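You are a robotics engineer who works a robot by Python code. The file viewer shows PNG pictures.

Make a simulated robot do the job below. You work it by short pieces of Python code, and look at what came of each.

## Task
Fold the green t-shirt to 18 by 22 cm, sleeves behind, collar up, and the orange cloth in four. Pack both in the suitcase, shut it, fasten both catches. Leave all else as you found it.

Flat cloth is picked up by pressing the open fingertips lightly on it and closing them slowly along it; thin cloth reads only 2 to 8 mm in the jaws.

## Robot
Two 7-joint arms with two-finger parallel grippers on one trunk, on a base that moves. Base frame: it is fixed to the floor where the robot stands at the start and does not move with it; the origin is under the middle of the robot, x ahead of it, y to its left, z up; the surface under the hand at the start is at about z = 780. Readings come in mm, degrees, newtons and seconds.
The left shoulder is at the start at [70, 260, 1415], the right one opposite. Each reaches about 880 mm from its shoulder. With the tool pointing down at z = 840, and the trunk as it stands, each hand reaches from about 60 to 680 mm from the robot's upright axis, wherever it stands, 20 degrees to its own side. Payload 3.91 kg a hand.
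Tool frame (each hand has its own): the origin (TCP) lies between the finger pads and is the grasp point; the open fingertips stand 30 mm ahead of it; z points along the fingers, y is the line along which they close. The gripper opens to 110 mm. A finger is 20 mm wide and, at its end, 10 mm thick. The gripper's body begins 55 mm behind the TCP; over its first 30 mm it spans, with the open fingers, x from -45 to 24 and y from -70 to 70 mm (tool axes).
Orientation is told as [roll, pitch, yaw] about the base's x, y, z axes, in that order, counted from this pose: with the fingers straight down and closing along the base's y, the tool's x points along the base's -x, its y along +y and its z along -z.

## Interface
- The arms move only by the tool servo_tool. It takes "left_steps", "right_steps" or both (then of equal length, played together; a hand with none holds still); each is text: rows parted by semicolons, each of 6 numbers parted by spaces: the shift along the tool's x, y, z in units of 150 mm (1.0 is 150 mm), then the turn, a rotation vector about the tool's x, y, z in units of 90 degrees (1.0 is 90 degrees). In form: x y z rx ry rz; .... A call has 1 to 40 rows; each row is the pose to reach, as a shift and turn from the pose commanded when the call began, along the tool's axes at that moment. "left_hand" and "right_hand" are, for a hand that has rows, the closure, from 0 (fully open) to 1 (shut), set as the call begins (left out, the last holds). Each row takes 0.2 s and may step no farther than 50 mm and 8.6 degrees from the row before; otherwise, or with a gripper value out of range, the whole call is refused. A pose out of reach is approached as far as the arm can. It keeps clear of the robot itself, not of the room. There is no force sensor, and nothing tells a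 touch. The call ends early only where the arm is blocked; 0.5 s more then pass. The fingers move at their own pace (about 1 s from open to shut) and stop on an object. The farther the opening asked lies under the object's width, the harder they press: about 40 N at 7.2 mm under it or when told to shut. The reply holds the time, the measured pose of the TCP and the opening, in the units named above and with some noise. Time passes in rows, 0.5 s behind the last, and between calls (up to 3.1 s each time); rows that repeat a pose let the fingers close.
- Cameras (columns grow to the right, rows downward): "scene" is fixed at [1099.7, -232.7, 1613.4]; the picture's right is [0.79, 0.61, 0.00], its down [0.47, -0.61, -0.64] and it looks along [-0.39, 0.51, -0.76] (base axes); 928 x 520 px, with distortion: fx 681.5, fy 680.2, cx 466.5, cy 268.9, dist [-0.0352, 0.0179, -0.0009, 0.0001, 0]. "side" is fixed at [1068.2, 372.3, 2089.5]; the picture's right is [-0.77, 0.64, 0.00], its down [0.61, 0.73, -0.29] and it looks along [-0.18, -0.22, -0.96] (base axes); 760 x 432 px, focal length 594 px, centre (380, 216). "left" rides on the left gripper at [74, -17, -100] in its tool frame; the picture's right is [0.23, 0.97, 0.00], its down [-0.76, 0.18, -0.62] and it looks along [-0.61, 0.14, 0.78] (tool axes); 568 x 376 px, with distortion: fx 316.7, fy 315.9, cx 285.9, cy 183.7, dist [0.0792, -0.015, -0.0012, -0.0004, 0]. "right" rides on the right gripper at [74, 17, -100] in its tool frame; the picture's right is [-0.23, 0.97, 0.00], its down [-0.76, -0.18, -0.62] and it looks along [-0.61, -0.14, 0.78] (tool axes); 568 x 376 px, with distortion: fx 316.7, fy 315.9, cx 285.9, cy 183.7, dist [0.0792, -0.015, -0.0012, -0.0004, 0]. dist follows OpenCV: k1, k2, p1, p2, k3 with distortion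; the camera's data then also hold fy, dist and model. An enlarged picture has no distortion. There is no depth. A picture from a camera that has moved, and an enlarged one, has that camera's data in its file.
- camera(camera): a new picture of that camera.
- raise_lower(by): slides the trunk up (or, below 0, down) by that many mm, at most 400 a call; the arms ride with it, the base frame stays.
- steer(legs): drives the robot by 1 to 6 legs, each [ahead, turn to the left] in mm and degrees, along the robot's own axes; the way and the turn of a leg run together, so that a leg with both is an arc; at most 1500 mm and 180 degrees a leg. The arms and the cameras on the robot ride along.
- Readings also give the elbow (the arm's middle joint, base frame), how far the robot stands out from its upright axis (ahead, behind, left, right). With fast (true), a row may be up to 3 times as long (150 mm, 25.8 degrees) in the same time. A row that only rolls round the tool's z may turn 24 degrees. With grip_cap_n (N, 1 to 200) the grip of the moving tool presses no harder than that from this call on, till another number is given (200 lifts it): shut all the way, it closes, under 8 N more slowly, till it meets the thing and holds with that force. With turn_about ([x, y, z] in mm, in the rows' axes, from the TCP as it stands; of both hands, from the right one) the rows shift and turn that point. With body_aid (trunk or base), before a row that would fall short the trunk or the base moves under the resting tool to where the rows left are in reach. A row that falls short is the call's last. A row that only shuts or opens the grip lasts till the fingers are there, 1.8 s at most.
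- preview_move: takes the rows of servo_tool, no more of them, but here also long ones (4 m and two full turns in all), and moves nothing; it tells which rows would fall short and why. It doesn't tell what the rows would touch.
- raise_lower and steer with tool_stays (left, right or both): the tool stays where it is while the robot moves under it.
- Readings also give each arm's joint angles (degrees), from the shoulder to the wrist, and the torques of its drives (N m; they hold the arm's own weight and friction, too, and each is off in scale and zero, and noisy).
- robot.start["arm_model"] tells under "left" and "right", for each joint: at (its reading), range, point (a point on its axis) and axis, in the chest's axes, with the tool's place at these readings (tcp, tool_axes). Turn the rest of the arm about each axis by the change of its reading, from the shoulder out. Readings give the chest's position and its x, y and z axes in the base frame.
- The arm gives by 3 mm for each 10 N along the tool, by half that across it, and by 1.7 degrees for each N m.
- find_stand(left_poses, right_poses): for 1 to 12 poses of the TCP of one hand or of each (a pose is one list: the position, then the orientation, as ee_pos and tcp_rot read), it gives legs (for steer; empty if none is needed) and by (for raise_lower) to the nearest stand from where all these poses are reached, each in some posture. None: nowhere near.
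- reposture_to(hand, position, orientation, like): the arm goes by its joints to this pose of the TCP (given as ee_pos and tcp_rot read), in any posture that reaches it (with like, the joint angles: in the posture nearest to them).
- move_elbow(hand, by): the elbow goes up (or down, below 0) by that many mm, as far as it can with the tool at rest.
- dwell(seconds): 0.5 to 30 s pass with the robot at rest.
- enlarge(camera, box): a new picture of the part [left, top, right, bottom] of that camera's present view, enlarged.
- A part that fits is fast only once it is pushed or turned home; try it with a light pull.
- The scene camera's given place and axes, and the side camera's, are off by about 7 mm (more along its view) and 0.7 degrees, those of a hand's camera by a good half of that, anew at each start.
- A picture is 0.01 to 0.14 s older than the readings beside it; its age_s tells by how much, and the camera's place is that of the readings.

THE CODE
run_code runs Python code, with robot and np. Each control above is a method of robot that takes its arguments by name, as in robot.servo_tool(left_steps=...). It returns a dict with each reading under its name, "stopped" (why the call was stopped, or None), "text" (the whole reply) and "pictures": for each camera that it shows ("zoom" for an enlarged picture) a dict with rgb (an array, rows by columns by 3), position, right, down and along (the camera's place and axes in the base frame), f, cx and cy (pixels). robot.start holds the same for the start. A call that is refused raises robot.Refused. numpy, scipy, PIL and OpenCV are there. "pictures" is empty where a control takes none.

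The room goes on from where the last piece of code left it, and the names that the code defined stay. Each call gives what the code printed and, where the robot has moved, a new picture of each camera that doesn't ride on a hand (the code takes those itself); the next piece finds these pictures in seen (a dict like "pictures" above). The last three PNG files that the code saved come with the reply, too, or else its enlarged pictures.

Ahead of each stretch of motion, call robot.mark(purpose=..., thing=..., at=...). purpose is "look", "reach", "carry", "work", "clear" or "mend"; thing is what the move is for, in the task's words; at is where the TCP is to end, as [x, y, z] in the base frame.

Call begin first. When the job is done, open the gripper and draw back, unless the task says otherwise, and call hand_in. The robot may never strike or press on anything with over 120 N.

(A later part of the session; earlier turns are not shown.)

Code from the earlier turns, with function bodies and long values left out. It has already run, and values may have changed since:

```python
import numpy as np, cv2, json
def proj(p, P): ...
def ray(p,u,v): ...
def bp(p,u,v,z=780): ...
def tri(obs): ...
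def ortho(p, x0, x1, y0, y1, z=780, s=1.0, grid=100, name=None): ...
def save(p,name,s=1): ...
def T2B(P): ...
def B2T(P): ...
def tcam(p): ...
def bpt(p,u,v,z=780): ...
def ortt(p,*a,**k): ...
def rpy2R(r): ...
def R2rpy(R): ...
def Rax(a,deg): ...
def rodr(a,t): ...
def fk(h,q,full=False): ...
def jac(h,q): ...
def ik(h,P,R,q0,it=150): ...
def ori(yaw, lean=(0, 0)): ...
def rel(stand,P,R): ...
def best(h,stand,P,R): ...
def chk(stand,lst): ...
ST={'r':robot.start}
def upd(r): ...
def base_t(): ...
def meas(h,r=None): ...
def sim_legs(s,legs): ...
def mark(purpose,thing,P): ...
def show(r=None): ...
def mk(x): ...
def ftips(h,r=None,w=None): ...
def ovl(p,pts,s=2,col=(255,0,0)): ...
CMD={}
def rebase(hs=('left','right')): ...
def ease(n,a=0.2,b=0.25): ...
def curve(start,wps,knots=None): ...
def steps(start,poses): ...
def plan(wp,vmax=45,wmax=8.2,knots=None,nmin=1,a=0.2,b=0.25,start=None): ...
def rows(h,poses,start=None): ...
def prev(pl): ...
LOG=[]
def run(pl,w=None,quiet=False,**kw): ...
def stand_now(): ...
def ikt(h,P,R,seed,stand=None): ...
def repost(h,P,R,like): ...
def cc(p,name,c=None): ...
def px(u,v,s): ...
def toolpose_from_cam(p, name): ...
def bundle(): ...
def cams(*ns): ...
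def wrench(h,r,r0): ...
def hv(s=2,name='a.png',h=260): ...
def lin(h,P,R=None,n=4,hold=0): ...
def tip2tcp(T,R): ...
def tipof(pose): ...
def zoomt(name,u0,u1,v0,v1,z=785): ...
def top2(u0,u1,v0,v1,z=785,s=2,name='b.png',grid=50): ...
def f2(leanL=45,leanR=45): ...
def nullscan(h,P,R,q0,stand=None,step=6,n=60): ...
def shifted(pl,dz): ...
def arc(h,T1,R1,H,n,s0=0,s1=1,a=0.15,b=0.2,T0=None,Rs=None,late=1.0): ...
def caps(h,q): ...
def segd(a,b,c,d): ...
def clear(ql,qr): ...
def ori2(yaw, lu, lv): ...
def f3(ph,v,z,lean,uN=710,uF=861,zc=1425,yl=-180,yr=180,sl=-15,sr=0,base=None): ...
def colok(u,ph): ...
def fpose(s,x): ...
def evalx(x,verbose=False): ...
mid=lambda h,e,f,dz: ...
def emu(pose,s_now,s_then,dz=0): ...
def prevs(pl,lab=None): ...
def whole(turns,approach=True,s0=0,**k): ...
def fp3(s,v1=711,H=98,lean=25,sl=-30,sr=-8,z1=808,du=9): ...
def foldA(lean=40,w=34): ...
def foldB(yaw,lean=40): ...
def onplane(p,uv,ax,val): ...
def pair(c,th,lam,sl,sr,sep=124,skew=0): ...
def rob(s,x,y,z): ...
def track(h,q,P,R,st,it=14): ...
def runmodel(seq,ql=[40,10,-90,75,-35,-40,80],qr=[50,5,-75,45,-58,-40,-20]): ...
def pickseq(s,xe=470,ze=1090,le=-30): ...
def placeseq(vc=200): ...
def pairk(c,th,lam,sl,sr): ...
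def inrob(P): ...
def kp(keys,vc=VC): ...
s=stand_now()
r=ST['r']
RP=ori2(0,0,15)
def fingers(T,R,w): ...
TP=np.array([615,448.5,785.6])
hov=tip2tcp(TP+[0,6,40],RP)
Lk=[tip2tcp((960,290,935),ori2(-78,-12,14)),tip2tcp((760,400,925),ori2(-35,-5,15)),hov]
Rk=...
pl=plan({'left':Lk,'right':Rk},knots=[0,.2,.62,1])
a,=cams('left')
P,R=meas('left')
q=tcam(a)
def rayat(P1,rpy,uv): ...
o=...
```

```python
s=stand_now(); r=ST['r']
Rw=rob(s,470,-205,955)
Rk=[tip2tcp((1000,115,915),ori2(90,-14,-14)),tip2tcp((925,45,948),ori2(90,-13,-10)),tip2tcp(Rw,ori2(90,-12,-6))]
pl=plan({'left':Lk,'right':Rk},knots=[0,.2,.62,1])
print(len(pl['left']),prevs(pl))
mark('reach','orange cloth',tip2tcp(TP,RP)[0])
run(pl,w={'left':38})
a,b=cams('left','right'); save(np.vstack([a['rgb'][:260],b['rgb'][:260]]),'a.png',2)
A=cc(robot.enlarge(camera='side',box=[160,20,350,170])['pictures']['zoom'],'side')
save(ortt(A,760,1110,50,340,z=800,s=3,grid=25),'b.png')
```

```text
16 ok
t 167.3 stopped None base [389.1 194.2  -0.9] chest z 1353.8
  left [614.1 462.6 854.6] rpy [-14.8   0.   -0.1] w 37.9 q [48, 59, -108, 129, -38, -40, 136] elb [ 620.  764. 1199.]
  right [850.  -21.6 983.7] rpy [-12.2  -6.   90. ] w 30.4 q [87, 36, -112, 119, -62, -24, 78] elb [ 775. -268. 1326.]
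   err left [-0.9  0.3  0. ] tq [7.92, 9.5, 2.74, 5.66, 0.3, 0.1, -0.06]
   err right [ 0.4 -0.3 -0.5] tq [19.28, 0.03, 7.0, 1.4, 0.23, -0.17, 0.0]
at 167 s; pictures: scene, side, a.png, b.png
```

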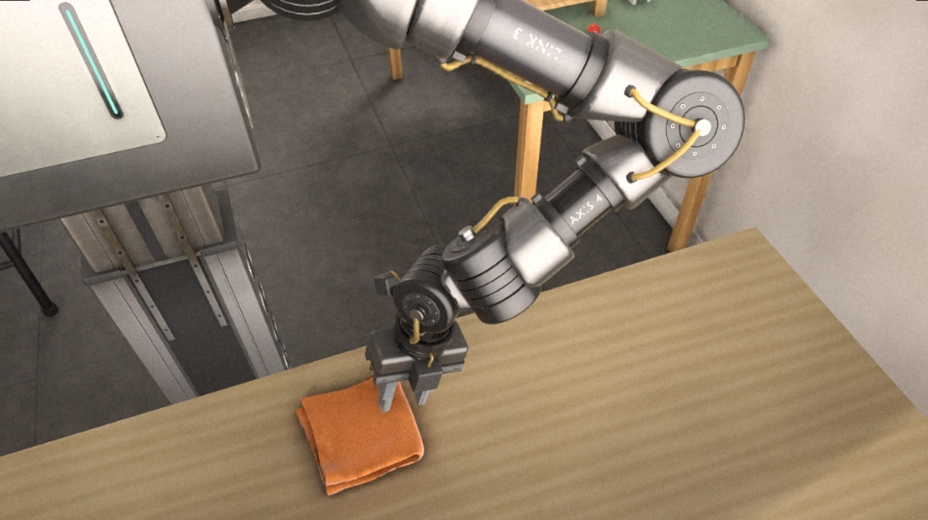

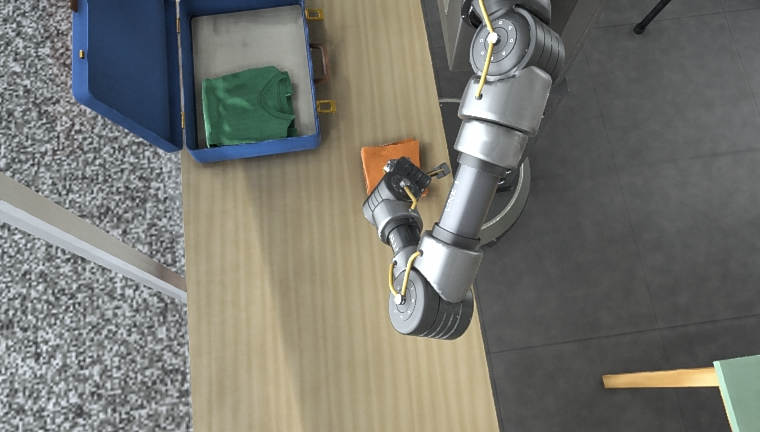

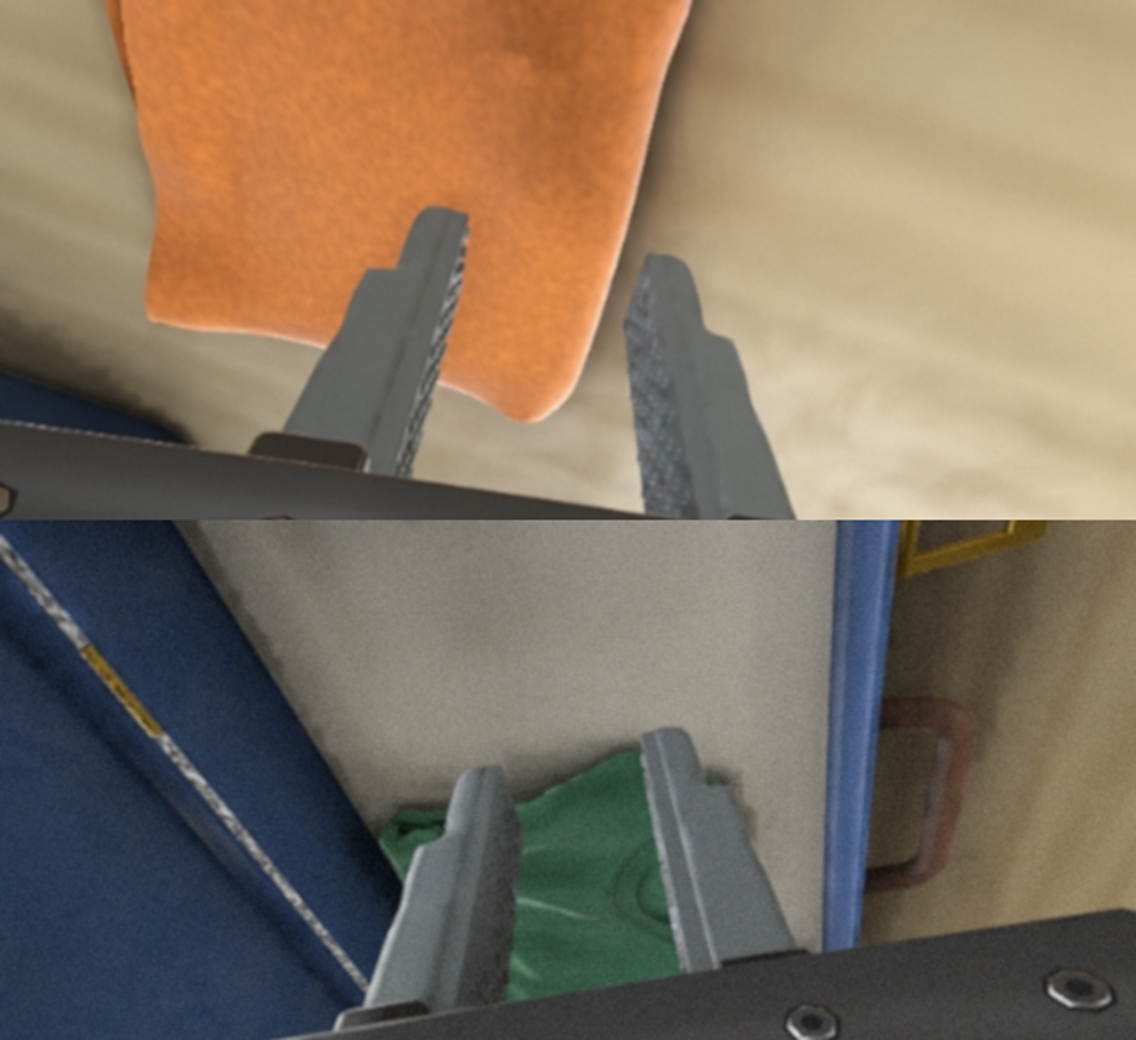

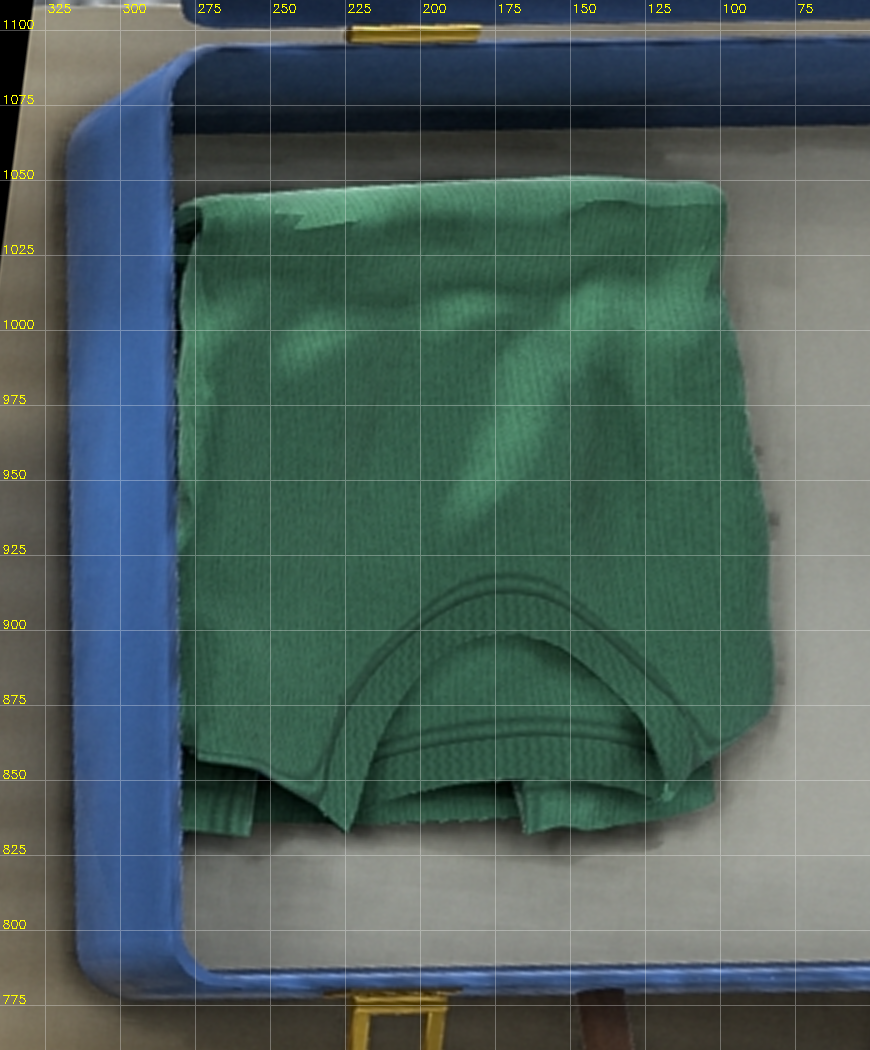

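```python
A=cc(robot.enlarge(camera='side',box=[190,55,330,160])['pictures']['zoom'],'side')
save(A['rgb'],'b.png',2)
Z=cc(robot.enlarge(camera='right',box=[170,90,430,262])['pictures']['zoom'],'right')
save(Z['rgb'],'a.png',2)
print(A['rgb'].shape,Z['rgb'].shape)
```

```text
(432, 760, 3) (377, 568, 3)
at 167 s; pictures: b.png, a.png
```

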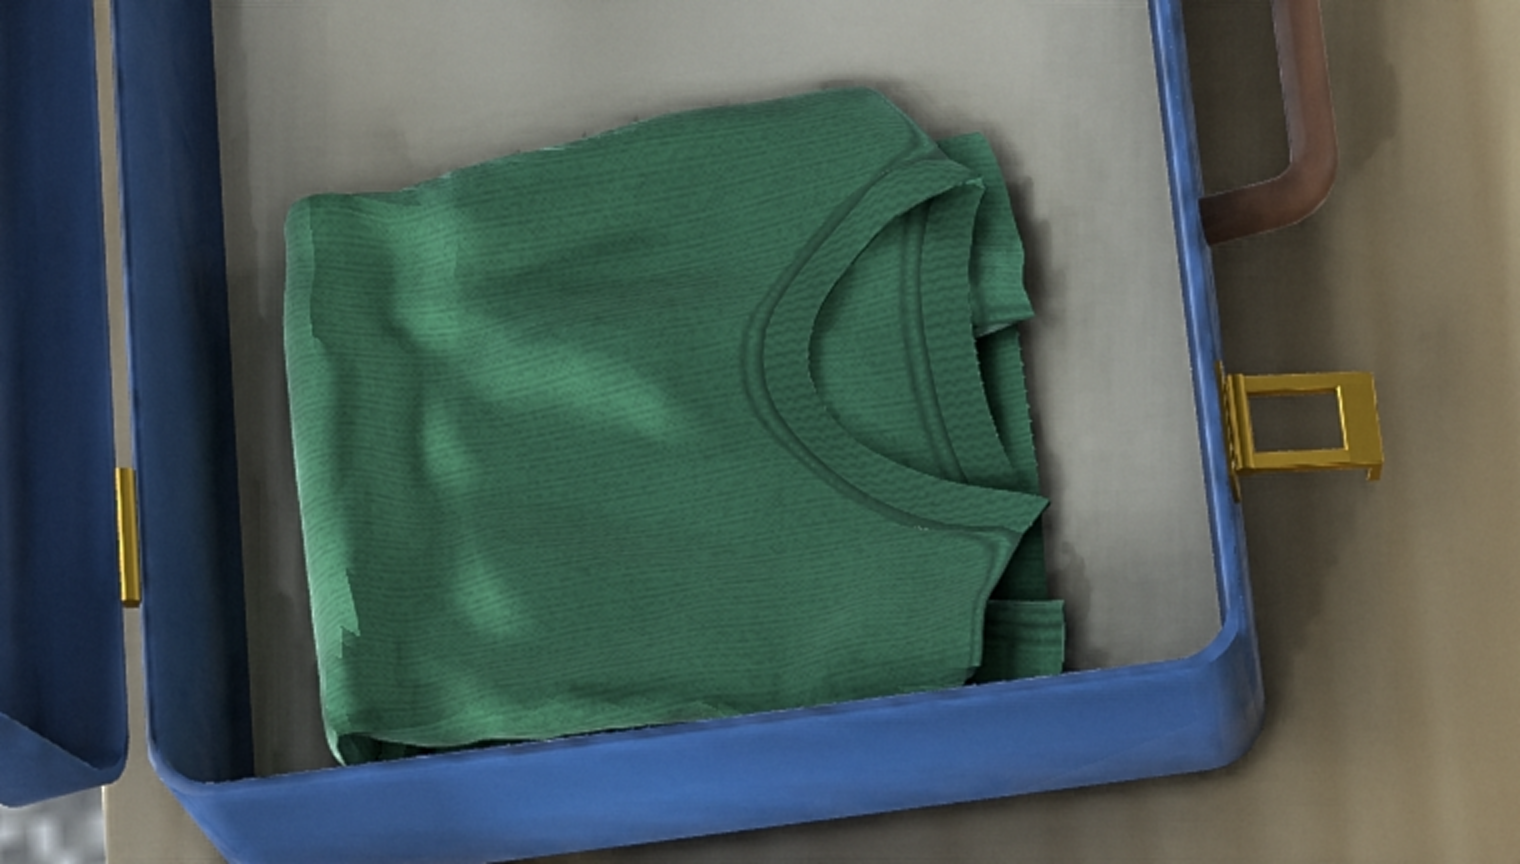

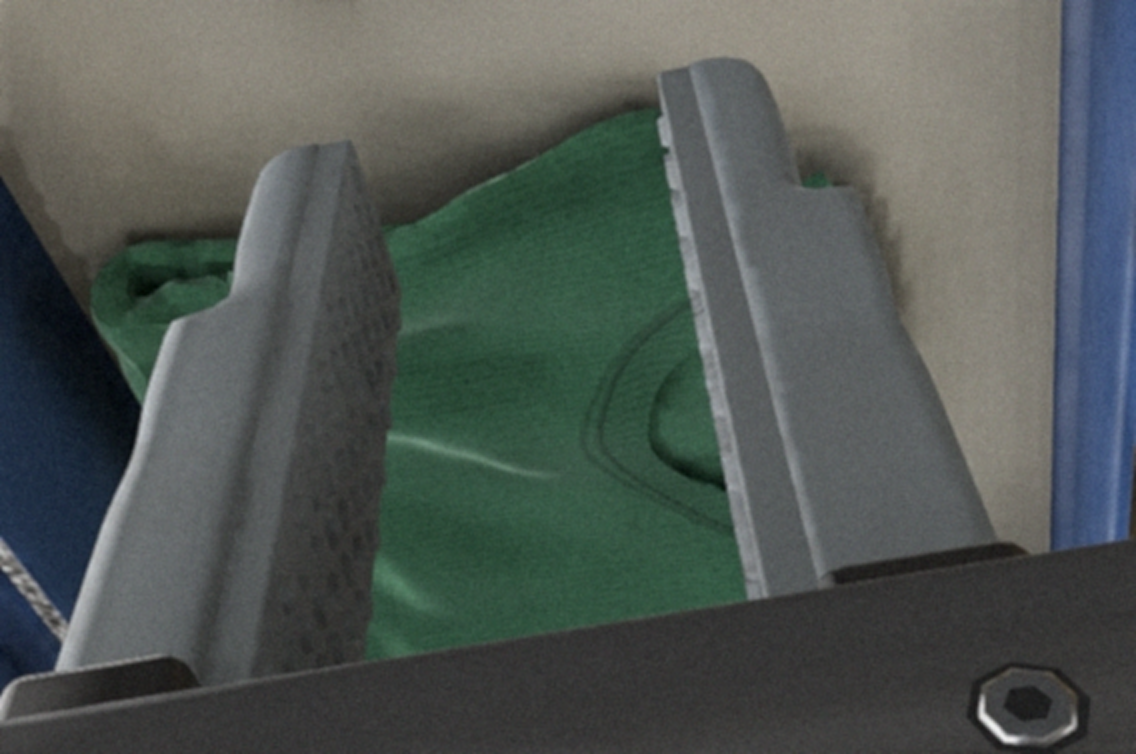

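```python
def T3(*o):
    X,res=tri([(p,*px(u,v,s)) for p,u,v,s in o]); return B2T(X).round(1),res
print('collar V',T3((A,742,360,2),(Z,583,440,2)))
print('neck V',T3((A,809,355,2),(Z,650,425,2)))
print('R shoulder',T3((A,830,88,2),(Z,645,110,2)))
print('hem corner',T3((A,977,132,2),(Z,826,176,2)))
for z in (795,805,815):
    print(z,'R edge',[bpt(A,*px(*uv,2),z)[:2].round().tolist() for uv in [(295,200),(440,175),(680,112),(860,86)]],'L edge',[bpt(A,*px(*uv,2),z)[:2].round().tolist() for uv in [(345,765),(480,745),(720,718),(965,684)]])
    print('   Rcam', [bpt(Z,*px(*uv,2),z)[:2].round().tolist() for uv in [(130,243),(410,225),(560,148),(650,110)]])
```

```text
collar V (array([914.6, 175.2, 811.2]), array([1.9, 1.9]))
neck V (array([895.6, 173.9, 807.6]), array([1.9, 1.9]))
R shoulder (array([883.1,  79.4, 795. ]), array([3.8, 3.8]))
hem corner (array([841.6, 101.1, 798.2]), array([2.4, 2.4]))
795 R edge [[1048.0, 96.0], [1004.0, 93.0], [932.0, 81.0], [878.0, 79.0]] L edge [[1041.0, 280.0], [1002.0, 279.0], [933.0, 279.0], [862.0, 277.0]]
   Rcam [[1031.0, 104.0], [947.0, 107.0], [902.0, 87.0], [878.0, 79.0]]
805 R edge [[1045.0, 102.0], [1002.0, 99.0], [930.0, 87.0], [877.0, 85.0]] L edge [[1038.0, 285.0], [1000.0, 283.0], [931.0, 284.0], [861.0, 282.0]]
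   Rcam [[1023.0, 97.0], [943.0, 99.0], [899.0, 80.0], [876.0, 73.0]]
815 R edge [[1042.0, 108.0], [1000.0, 105.0], [929.0, 93.0], [875.0, 92.0]] L edge [[1036.0, 289.0], [997.0, 288.0], [930.0, 288.0], [860.0, 287.0]]
   Rcam [[1015.0, 89.0], [938.0, 91.0], [895.0, 74.0], [873.0, 66.0]]
at 167 s; pictures: none, as the robot has not moved
```

```python
a,=cams('left')
print([bpt(a,*px(*uv,2),790).round(1).tolist() for uv in [(690,5),(650,150),(620,255),(580,375)]])
TP=np.array([615,448.5,785.8])
pl=plan({'left':[tip2tcp(TP+[0,2,14],RP),tip2tcp(TP,RP)]},vmax=16,b=0.4)
run(pl)
q0=np.array(ST['r']['left_joint torques'])
a,=cams('left'); save(a['rgb'][:260],'a.png',2)
B=zoomt('scene',520,720,300,500,800); save(B['rgb'],'b.png',1.5)
print(tipof(meas('left')).round(1))
```

```text
[[561.6, 465.3, 790.0], [592.8, 466.3, 790.0], [622.4, 467.0, 790.0], [667.0, 466.3, 790.0]]
t 168.5 stopped None base [389.1 194.2  -0.9] chest z 1354.2
  left [614.2 457.3 816.2] rpy [-14.9   0.   -0.2] w 37.9 q [44, 56, -109, 122, -30, -39, 130] elb [ 621.  751. 1178.]
  right [849.8 -20.9 984. ] rpy [-12.2  -6.   90. ] w 30.4 q [87, 36, -112, 119, -62, -24, 78] elb [ 775. -268. 1326.]
   err left [-0.8  1.   1.4] tq [6.44, 8.57, 3.07, 5.11, 0.42, 0.09, -0.09]
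[614.2 449.6 787.2]
at 169 s; pictures: scene, side, a.png, b.png
```

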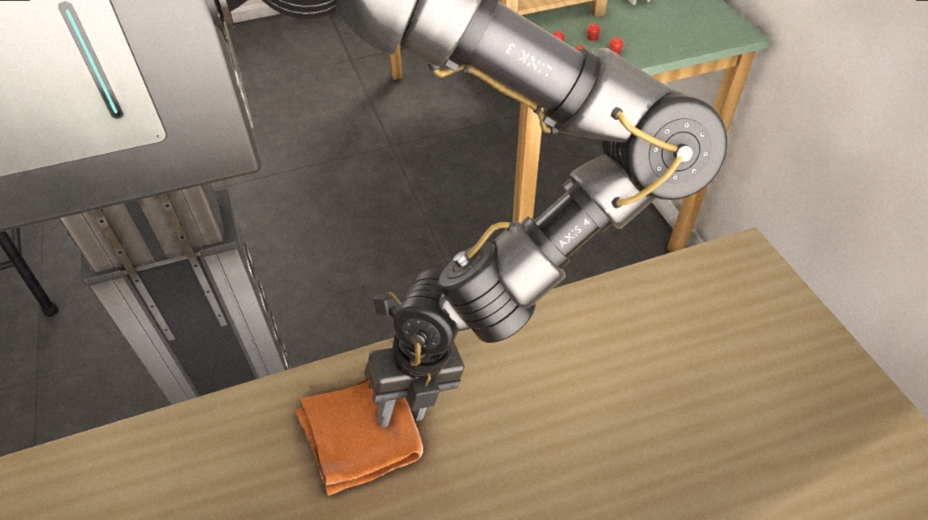

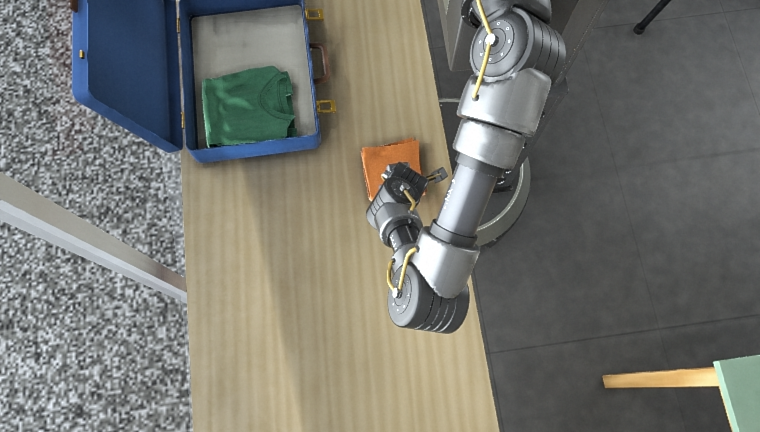

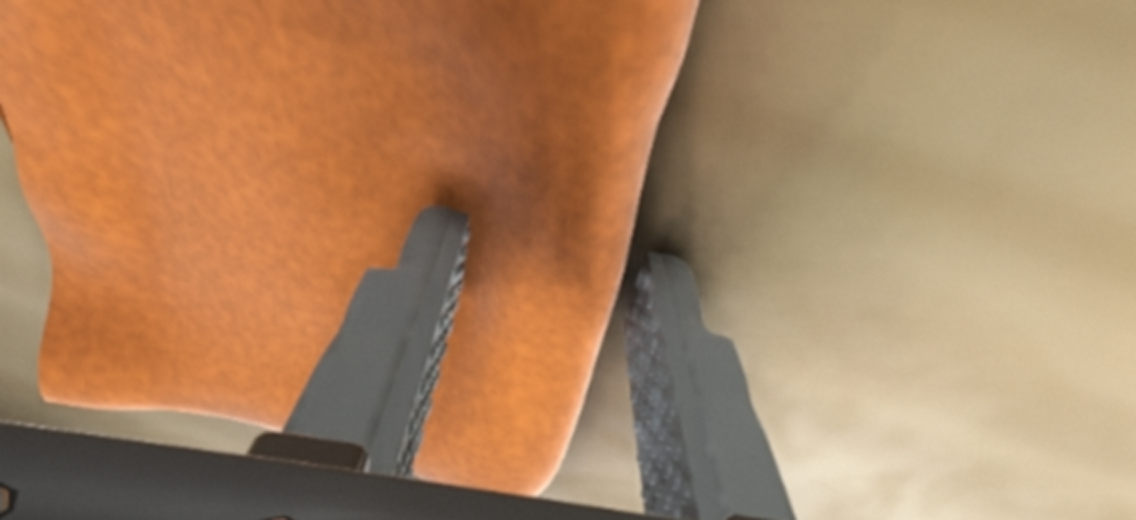

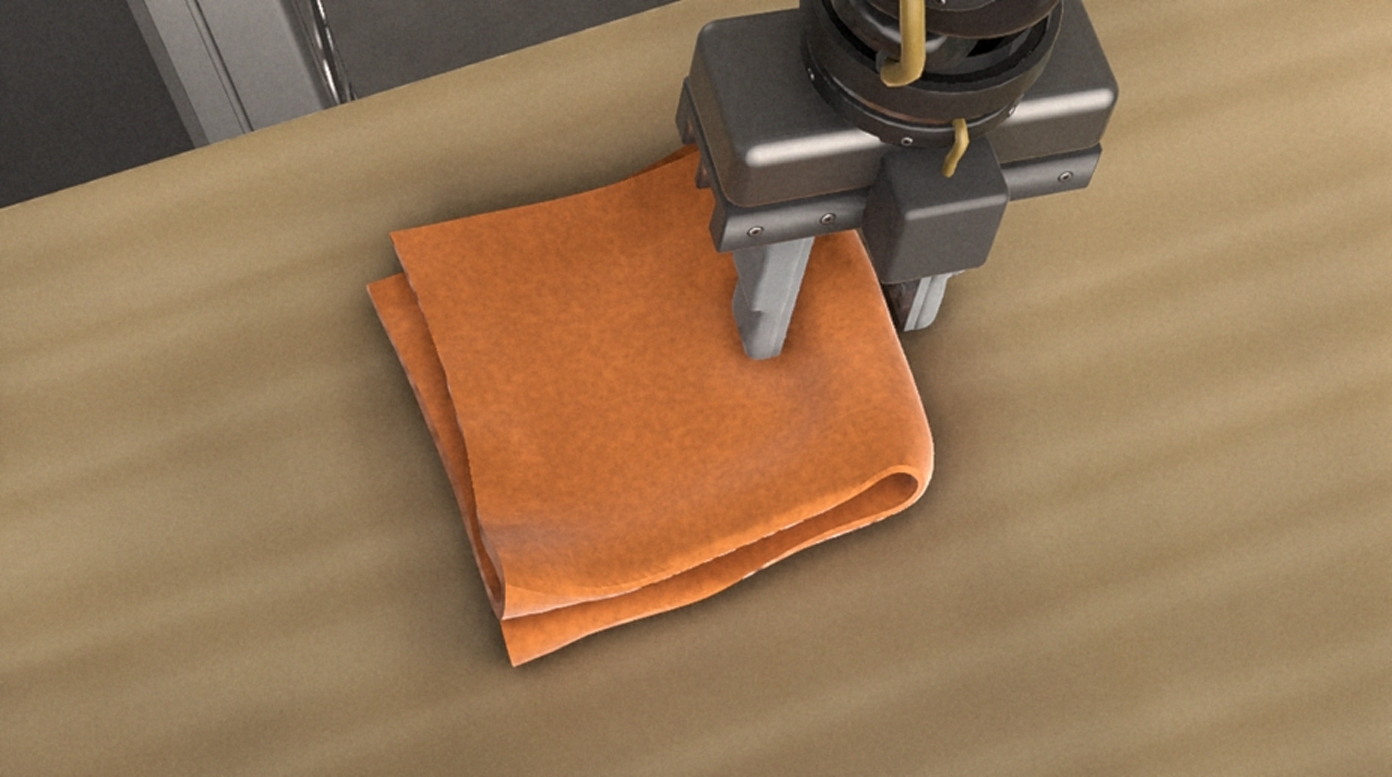

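```python
y=RP[:,1]; print(y)
P0=CMD['left'][0].copy()
mark('work','orange cloth',P0-y*12)
pl={'left':[(P0-y*d+[0,0,-0.08*d],RP) for d in (1.5,3.5,5.5,7,7)]}
run(pl,w=24,grip_cap_n=7.5)
a,=cams('left'); save(a['rgb'][:260],'a.png',2)
B=zoomt('scene',520,720,300,500,800); save(B['rgb'],'b.png',1.5)
print(tipof(meas('left')).round(1))
```

```text
[ 0.          0.96592583 -0.25881905]
t 169.7 stopped None base [389.1 194.2  -0.9] chest z 1354.1
  left [614.4 449.7 817. ] rpy [-15.2   0.   -0. ] w 23.7 q [44, 55, -109, 123, -31, -40, 131] elb [ 625.  748. 1174.]
  right [849.7 -21.1 983.8] rpy [-12.2  -6.   90. ] w 30.4 q [87, 36, -112, 119, -62, -24, 78] elb [ 775. -268. 1326.]
   err left [-0.6  0.2  1. ] tq [5.76, 9.79, 2.46, 3.41, 0.34, -0.05, -0.09]
[614.4 441.8 788. ]
at 170 s; pictures: scene, side, a.png, b.png
```

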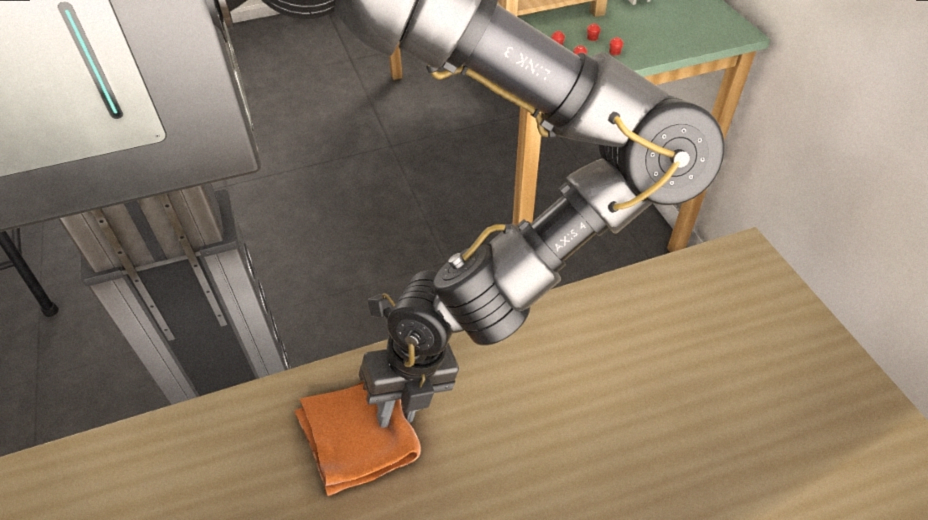

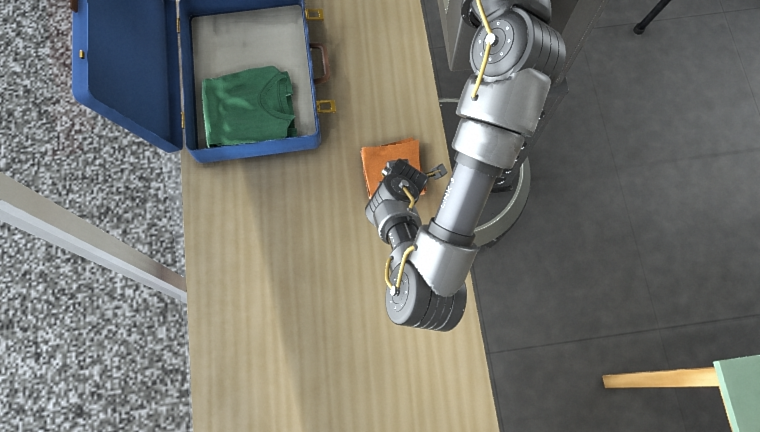

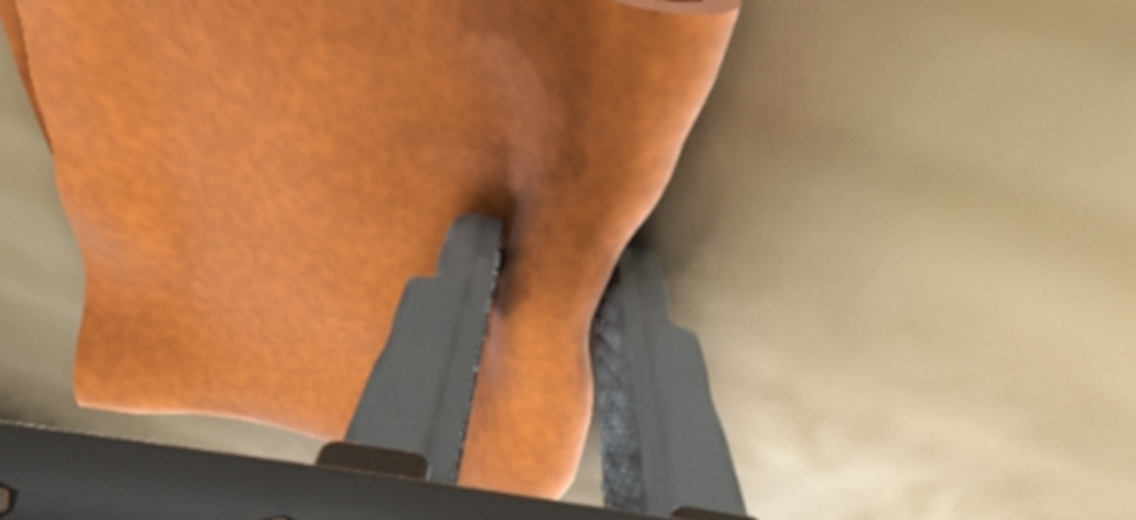

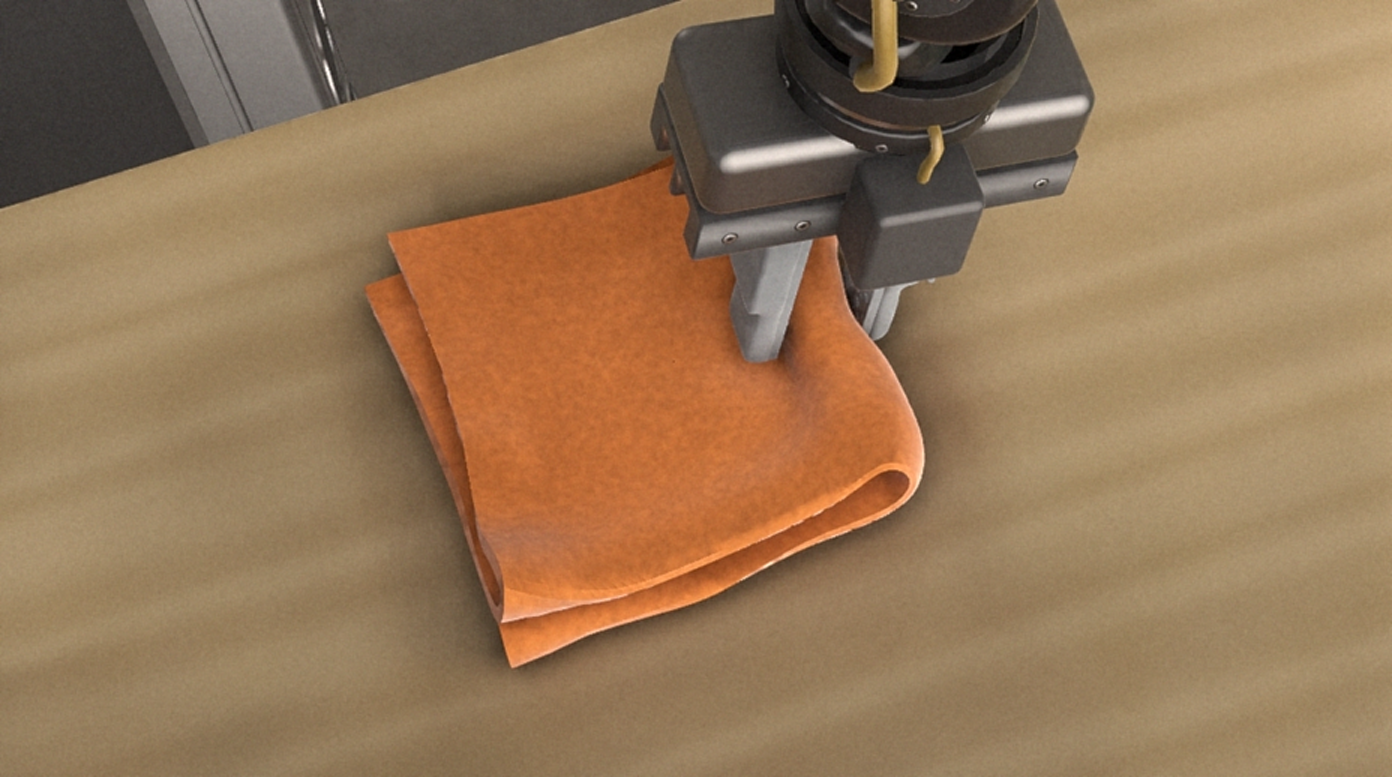

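```python
P0=CMD['left'][0].copy()
pl={'left':[(P0-y*d+[0,0,-0.08*d],RP) for d in (1.5,3.2,4.8,5.5,5.5)]}
run(pl,w=0,grip_cap_n=7.5)
w1=ST['r']['left_width']
a,=cams('left'); save(a['rgb'][:260],'a.png',2)
B=zoomt('scene',520,720,300,500,800); save(B['rgb'],'b.png',1.5)
print(tipof(meas('left')).round(1))
```

```text
t 171.0 stopped None base [389.1 194.2  -0.9] chest z 1354.1
  left [614.1 445.4 818.3] rpy [-14.8  -0.2  -0.1] w 15.4 q [44, 54, -109, 123, -32, -41, 132] elb [ 628.  744. 1171.]
  right [849.6 -21.  983.9] rpy [-12.2  -6.   90. ] w 30.4 q [87, 36, -112, 119, -62, -24, 78] elb [ 775. -268. 1326.]
   err left [-0.9  1.2  1.3] tq [7.06, 7.85, 2.39, 4.63, 0.2, 0.05, -0.02]
[614.2 437.7 789.3]
at 171 s; pictures: scene, side, a.png, b.png
```

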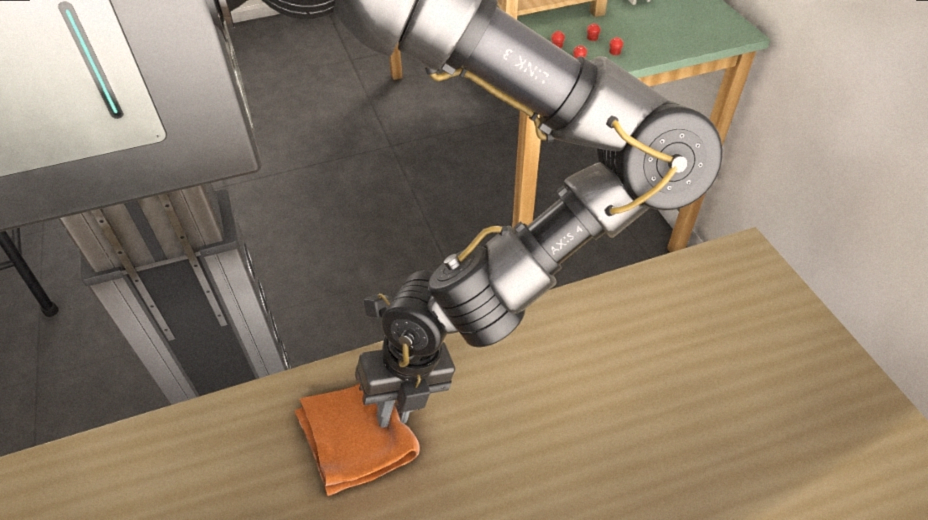

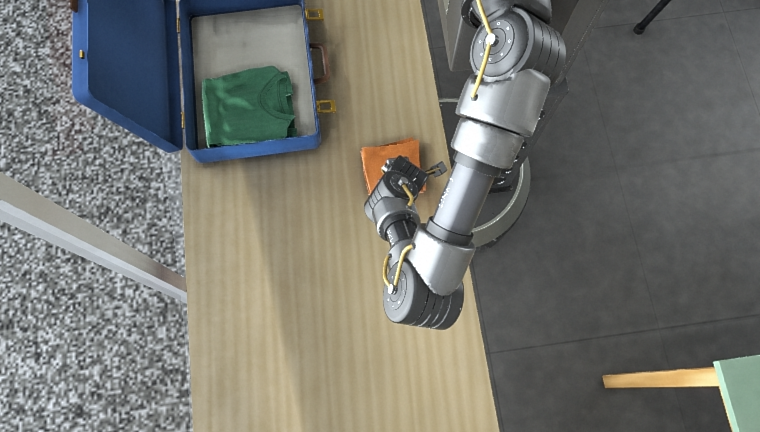

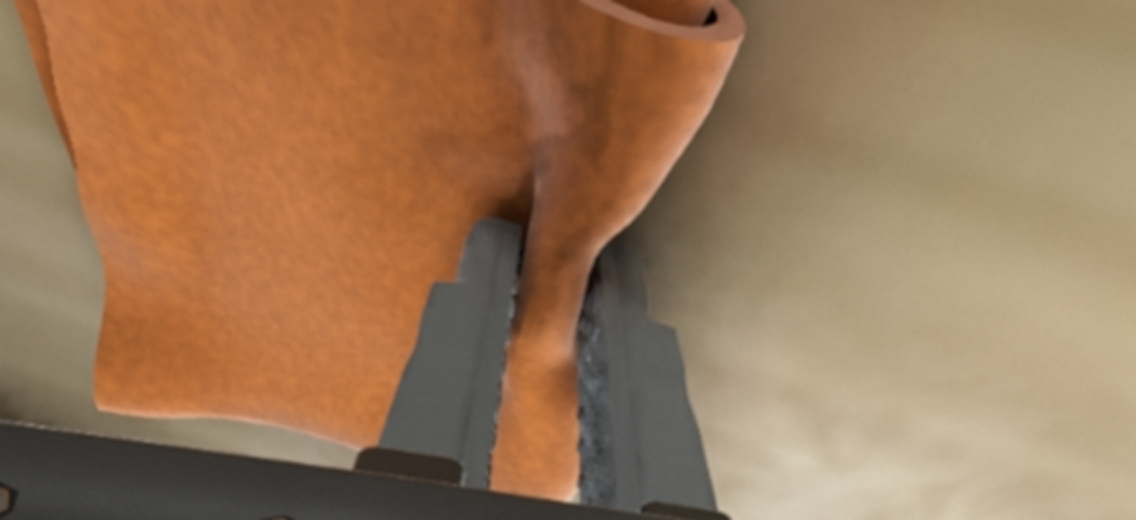

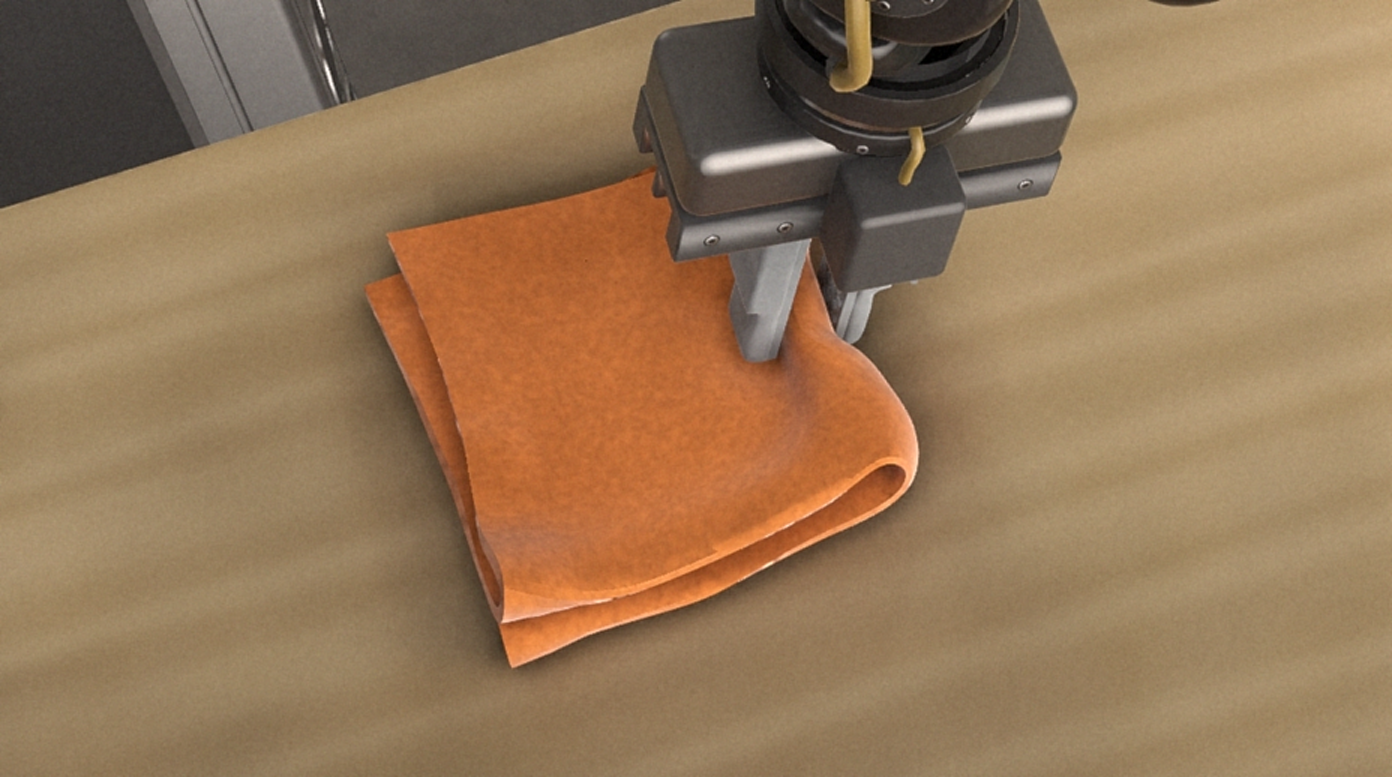

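```python
P0=CMD['left'][0].copy()
mark('carry','orange cloth',(900,0,830))
Lk=[tip2tcp((620,428,825),ori2(0,-1,15)),tip2tcp((645,395,895),ori2(-6,-4,14)),tip2tcp((675,360,950),ori2(-15,-8,13))]
p2=plan({'left':Lk},vmax=30)['left']
pl={'left':[(P0+[0,0,0.5],RP),(P0+[0,0,1],RP),(P0+[0,0,1.5],RP)]+p2}
print(prevs(pl))
run(pl,w=0,grip_cap_n=20)
a,=cams('left'); save(a['rgb'][:260],'a.png',2)
B=zoomt('scene',540,760,240,480,880); save(B['rgb'],'b.png',1.5)
```

```text
[('left', [9, 10, 11], 'joint 4, 7 at its end (1 is at t', '6.0')]
!! clock: 174.1
left_ee_pos: [760.6, -18.4, 947.2]
left_tcp_rot: [-12.4, -7.5, -40.1]
left_width: 10.2
left_joint angles: [85.3, 27.6, -140.6, 143.7, -37.5, -50.6, 172.5]
left_joint torques: [14.03, 1.68, 3.06, 4.99, 0.41, -0.12, -0.13]
left_elbow: [1006.0, 91.0, 1302.0]
left hand out of reach, approached as far as the arm can: row 9 (row 9: joint 4, 7 at its end (1 is at the shoulder); short by 6.0 mm and 1.0 degrees)
right_ee_pos: [709.8, -467.7, 984.0]
right_tcp_rot: [-12.2, -6.0, 58.0]
right_width: 30.4
right_joint angles: [87.1, 36.1, -111.6, 118.7, -61.7, -23.9, 78.0]
right_joint torques: [18.25, -0.04, 6.49, 1.92, 0.25, -0.15, -0.01]
right_elbow: [515.0, -638.0, 1326.0]
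left joints allow a turn about the tool's z of: [340.0, 0.0]
trunk travel left (down, up): [-864.0, 76.0]
robot x, y, heading: [432.9, -41.5, -32.9]
stands out: [510.0, 280.0, 500.0, 530.0]
chest position: [434.0, -38.8, 1354.0]
chest axes: [[0.8417, -0.5399, 0.0], [0.5399, 0.8417, -0.0005], [0.0003, 0.0004, 1.0]]
t 174.1 stopped None base [389.1 194.2  -0.9] chest z 1354.0
  left [654.8 387.5 947.2] rpy [-12.4  -7.5  -8.1] w 10.2 q [85, 28, -141, 144, -38, -51, 172] elb [ 805.  610. 1302.]
  right [849.8 -20.5 984. ] rpy [-12.2  -6.   90. ] w 30.4 q [87, 36, -112, 119, -62, -24, 78] elb [ 775. -268. 1326.]
   err left [-16.   20.8 -31.7] tq [14.03, 1.68, 3.06, 4.99, 0.41, -0.12, -0.13]
at 175 s; pictures: scene, side, a.png, b.png
```

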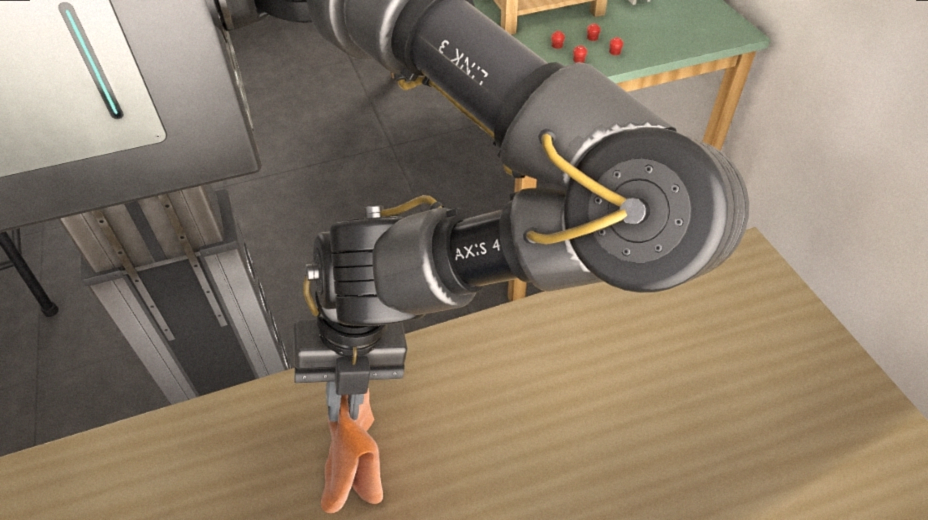

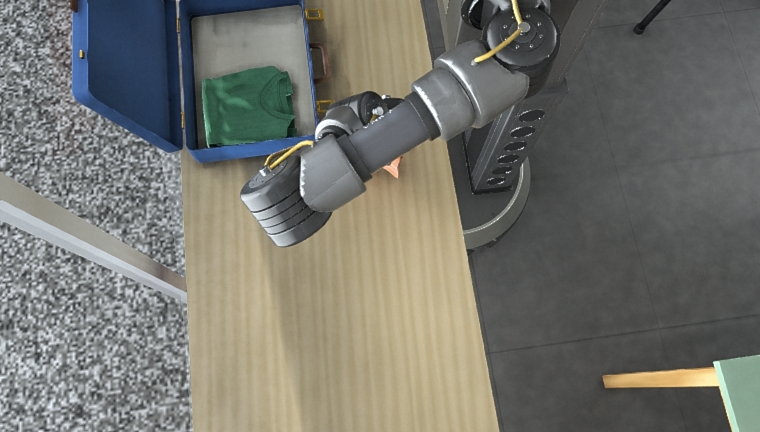

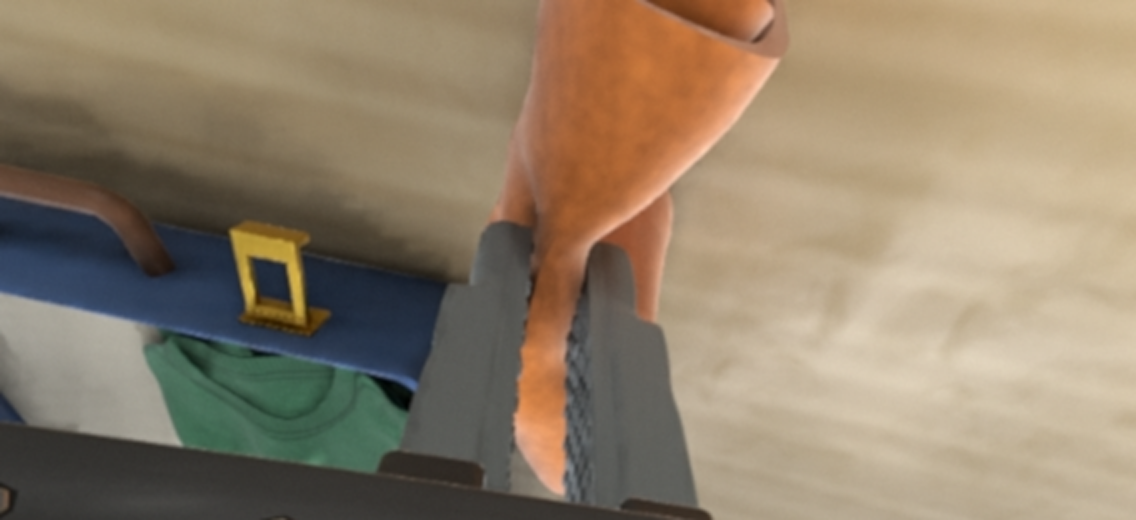

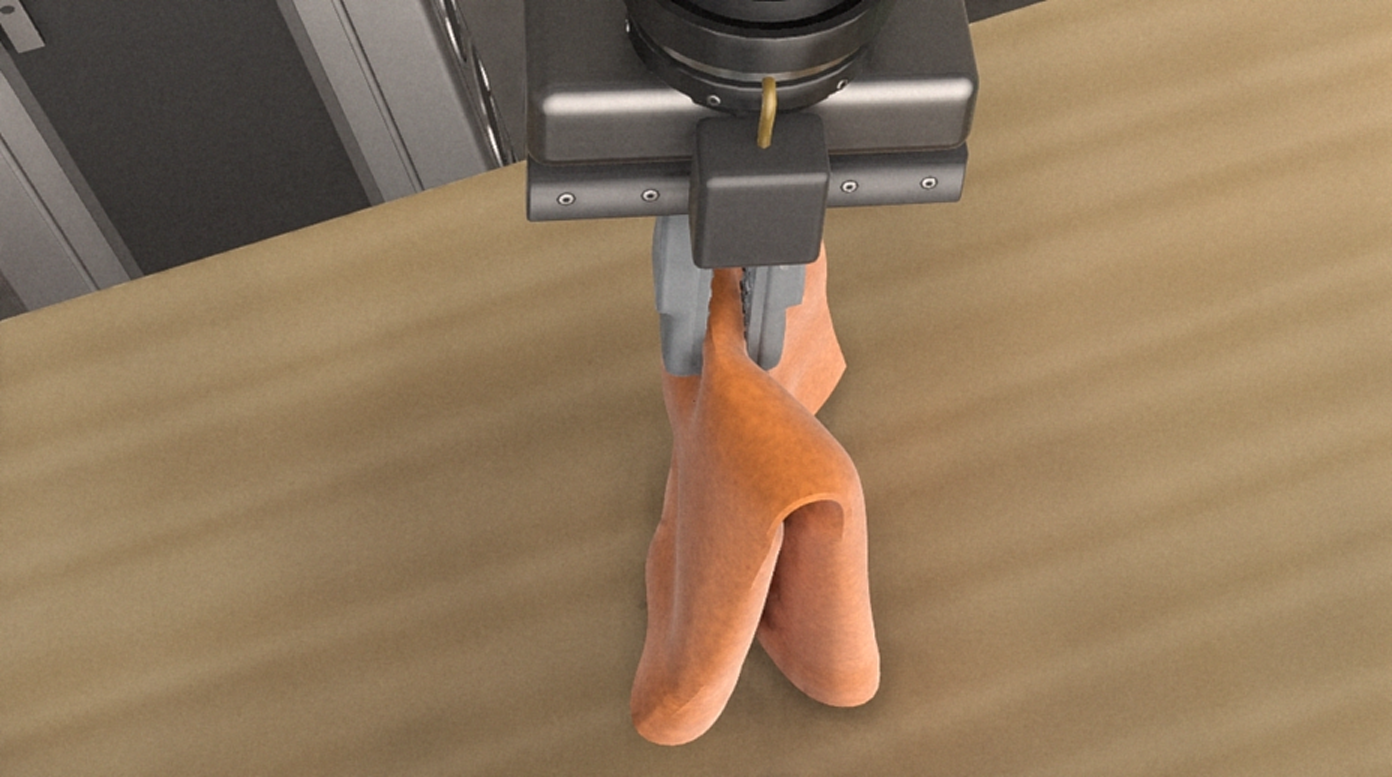

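```python
rebase(); s=stand_now(); r=ST['r']
print(tipof(CMD['left']).round())
Lk=[tip2tcp((708,388,965),ori(-20,(-3,13))),tip2tcp((752,350,1000),ori(-32,(-2,12))),tip2tcp((785,275,1008),ori(-45,(-3,12)))]
pl=plan({'left':Lk},vmax=36)
print(len(pl['left']),prevs(pl))
ql,qr=runmodel([(i,{'left':pl['left'][i],'right':CMD['right']},s) for i in range(0,len(pl['left']))],r['left_joint angles'],r['right_joint angles'])
```

```text
[658. 381. 918.]
8 ok
0 [  86.   32. -135.  144.  -43.  -45.  170.] 0 [  90.   34. -117.  119.  -58.  -23.   79.] 25 (333, 'body', 'body')
1 [  90.   35. -130.  144.  -48.  -37.  166.] 0 [  90.   34. -117.  119.  -58.  -23.   79.] 25 (330, 'body', 'body')
2 [  93.   37. -125.  142.  -52.  -28.  162.] 2 [  90.   34. -117.  119.  -58.  -23.   79.] 25 (324, 'body', 'body')
3 [  97.   34. -122.  139.  -54.  -22.  159.] 5 [  90.   34. -117.  119.  -58.  -23.   79.] 25 (303, 'body', 'j6')
4 [  98.   30. -119.  136.  -55.  -17.  156.] 8 [  90.   34. -117.  119.  -58.  -23.   79.] 25 (275, 'body', 'j6')
5 [  98.   25. -117.  132.  -56.  -15.  153.] 12 [  90.   34. -117.  119.  -58.  -23.   79.] 25 (247, 'body', 'j6')
6 [  98.   21. -116.  129.  -56.  -14.  151.] 15 [  90.   34. -117.  119.  -58.  -23.   79.] 25 (221, 'body', 'j6')
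7 [  98.   19. -115.  128.  -57.  -14.  149.] 16 [  90.   34. -117.  119.  -58.  -23.   79.] 25 (208, 'body', 'j6')
at 175 s; pictures: scene, side
```

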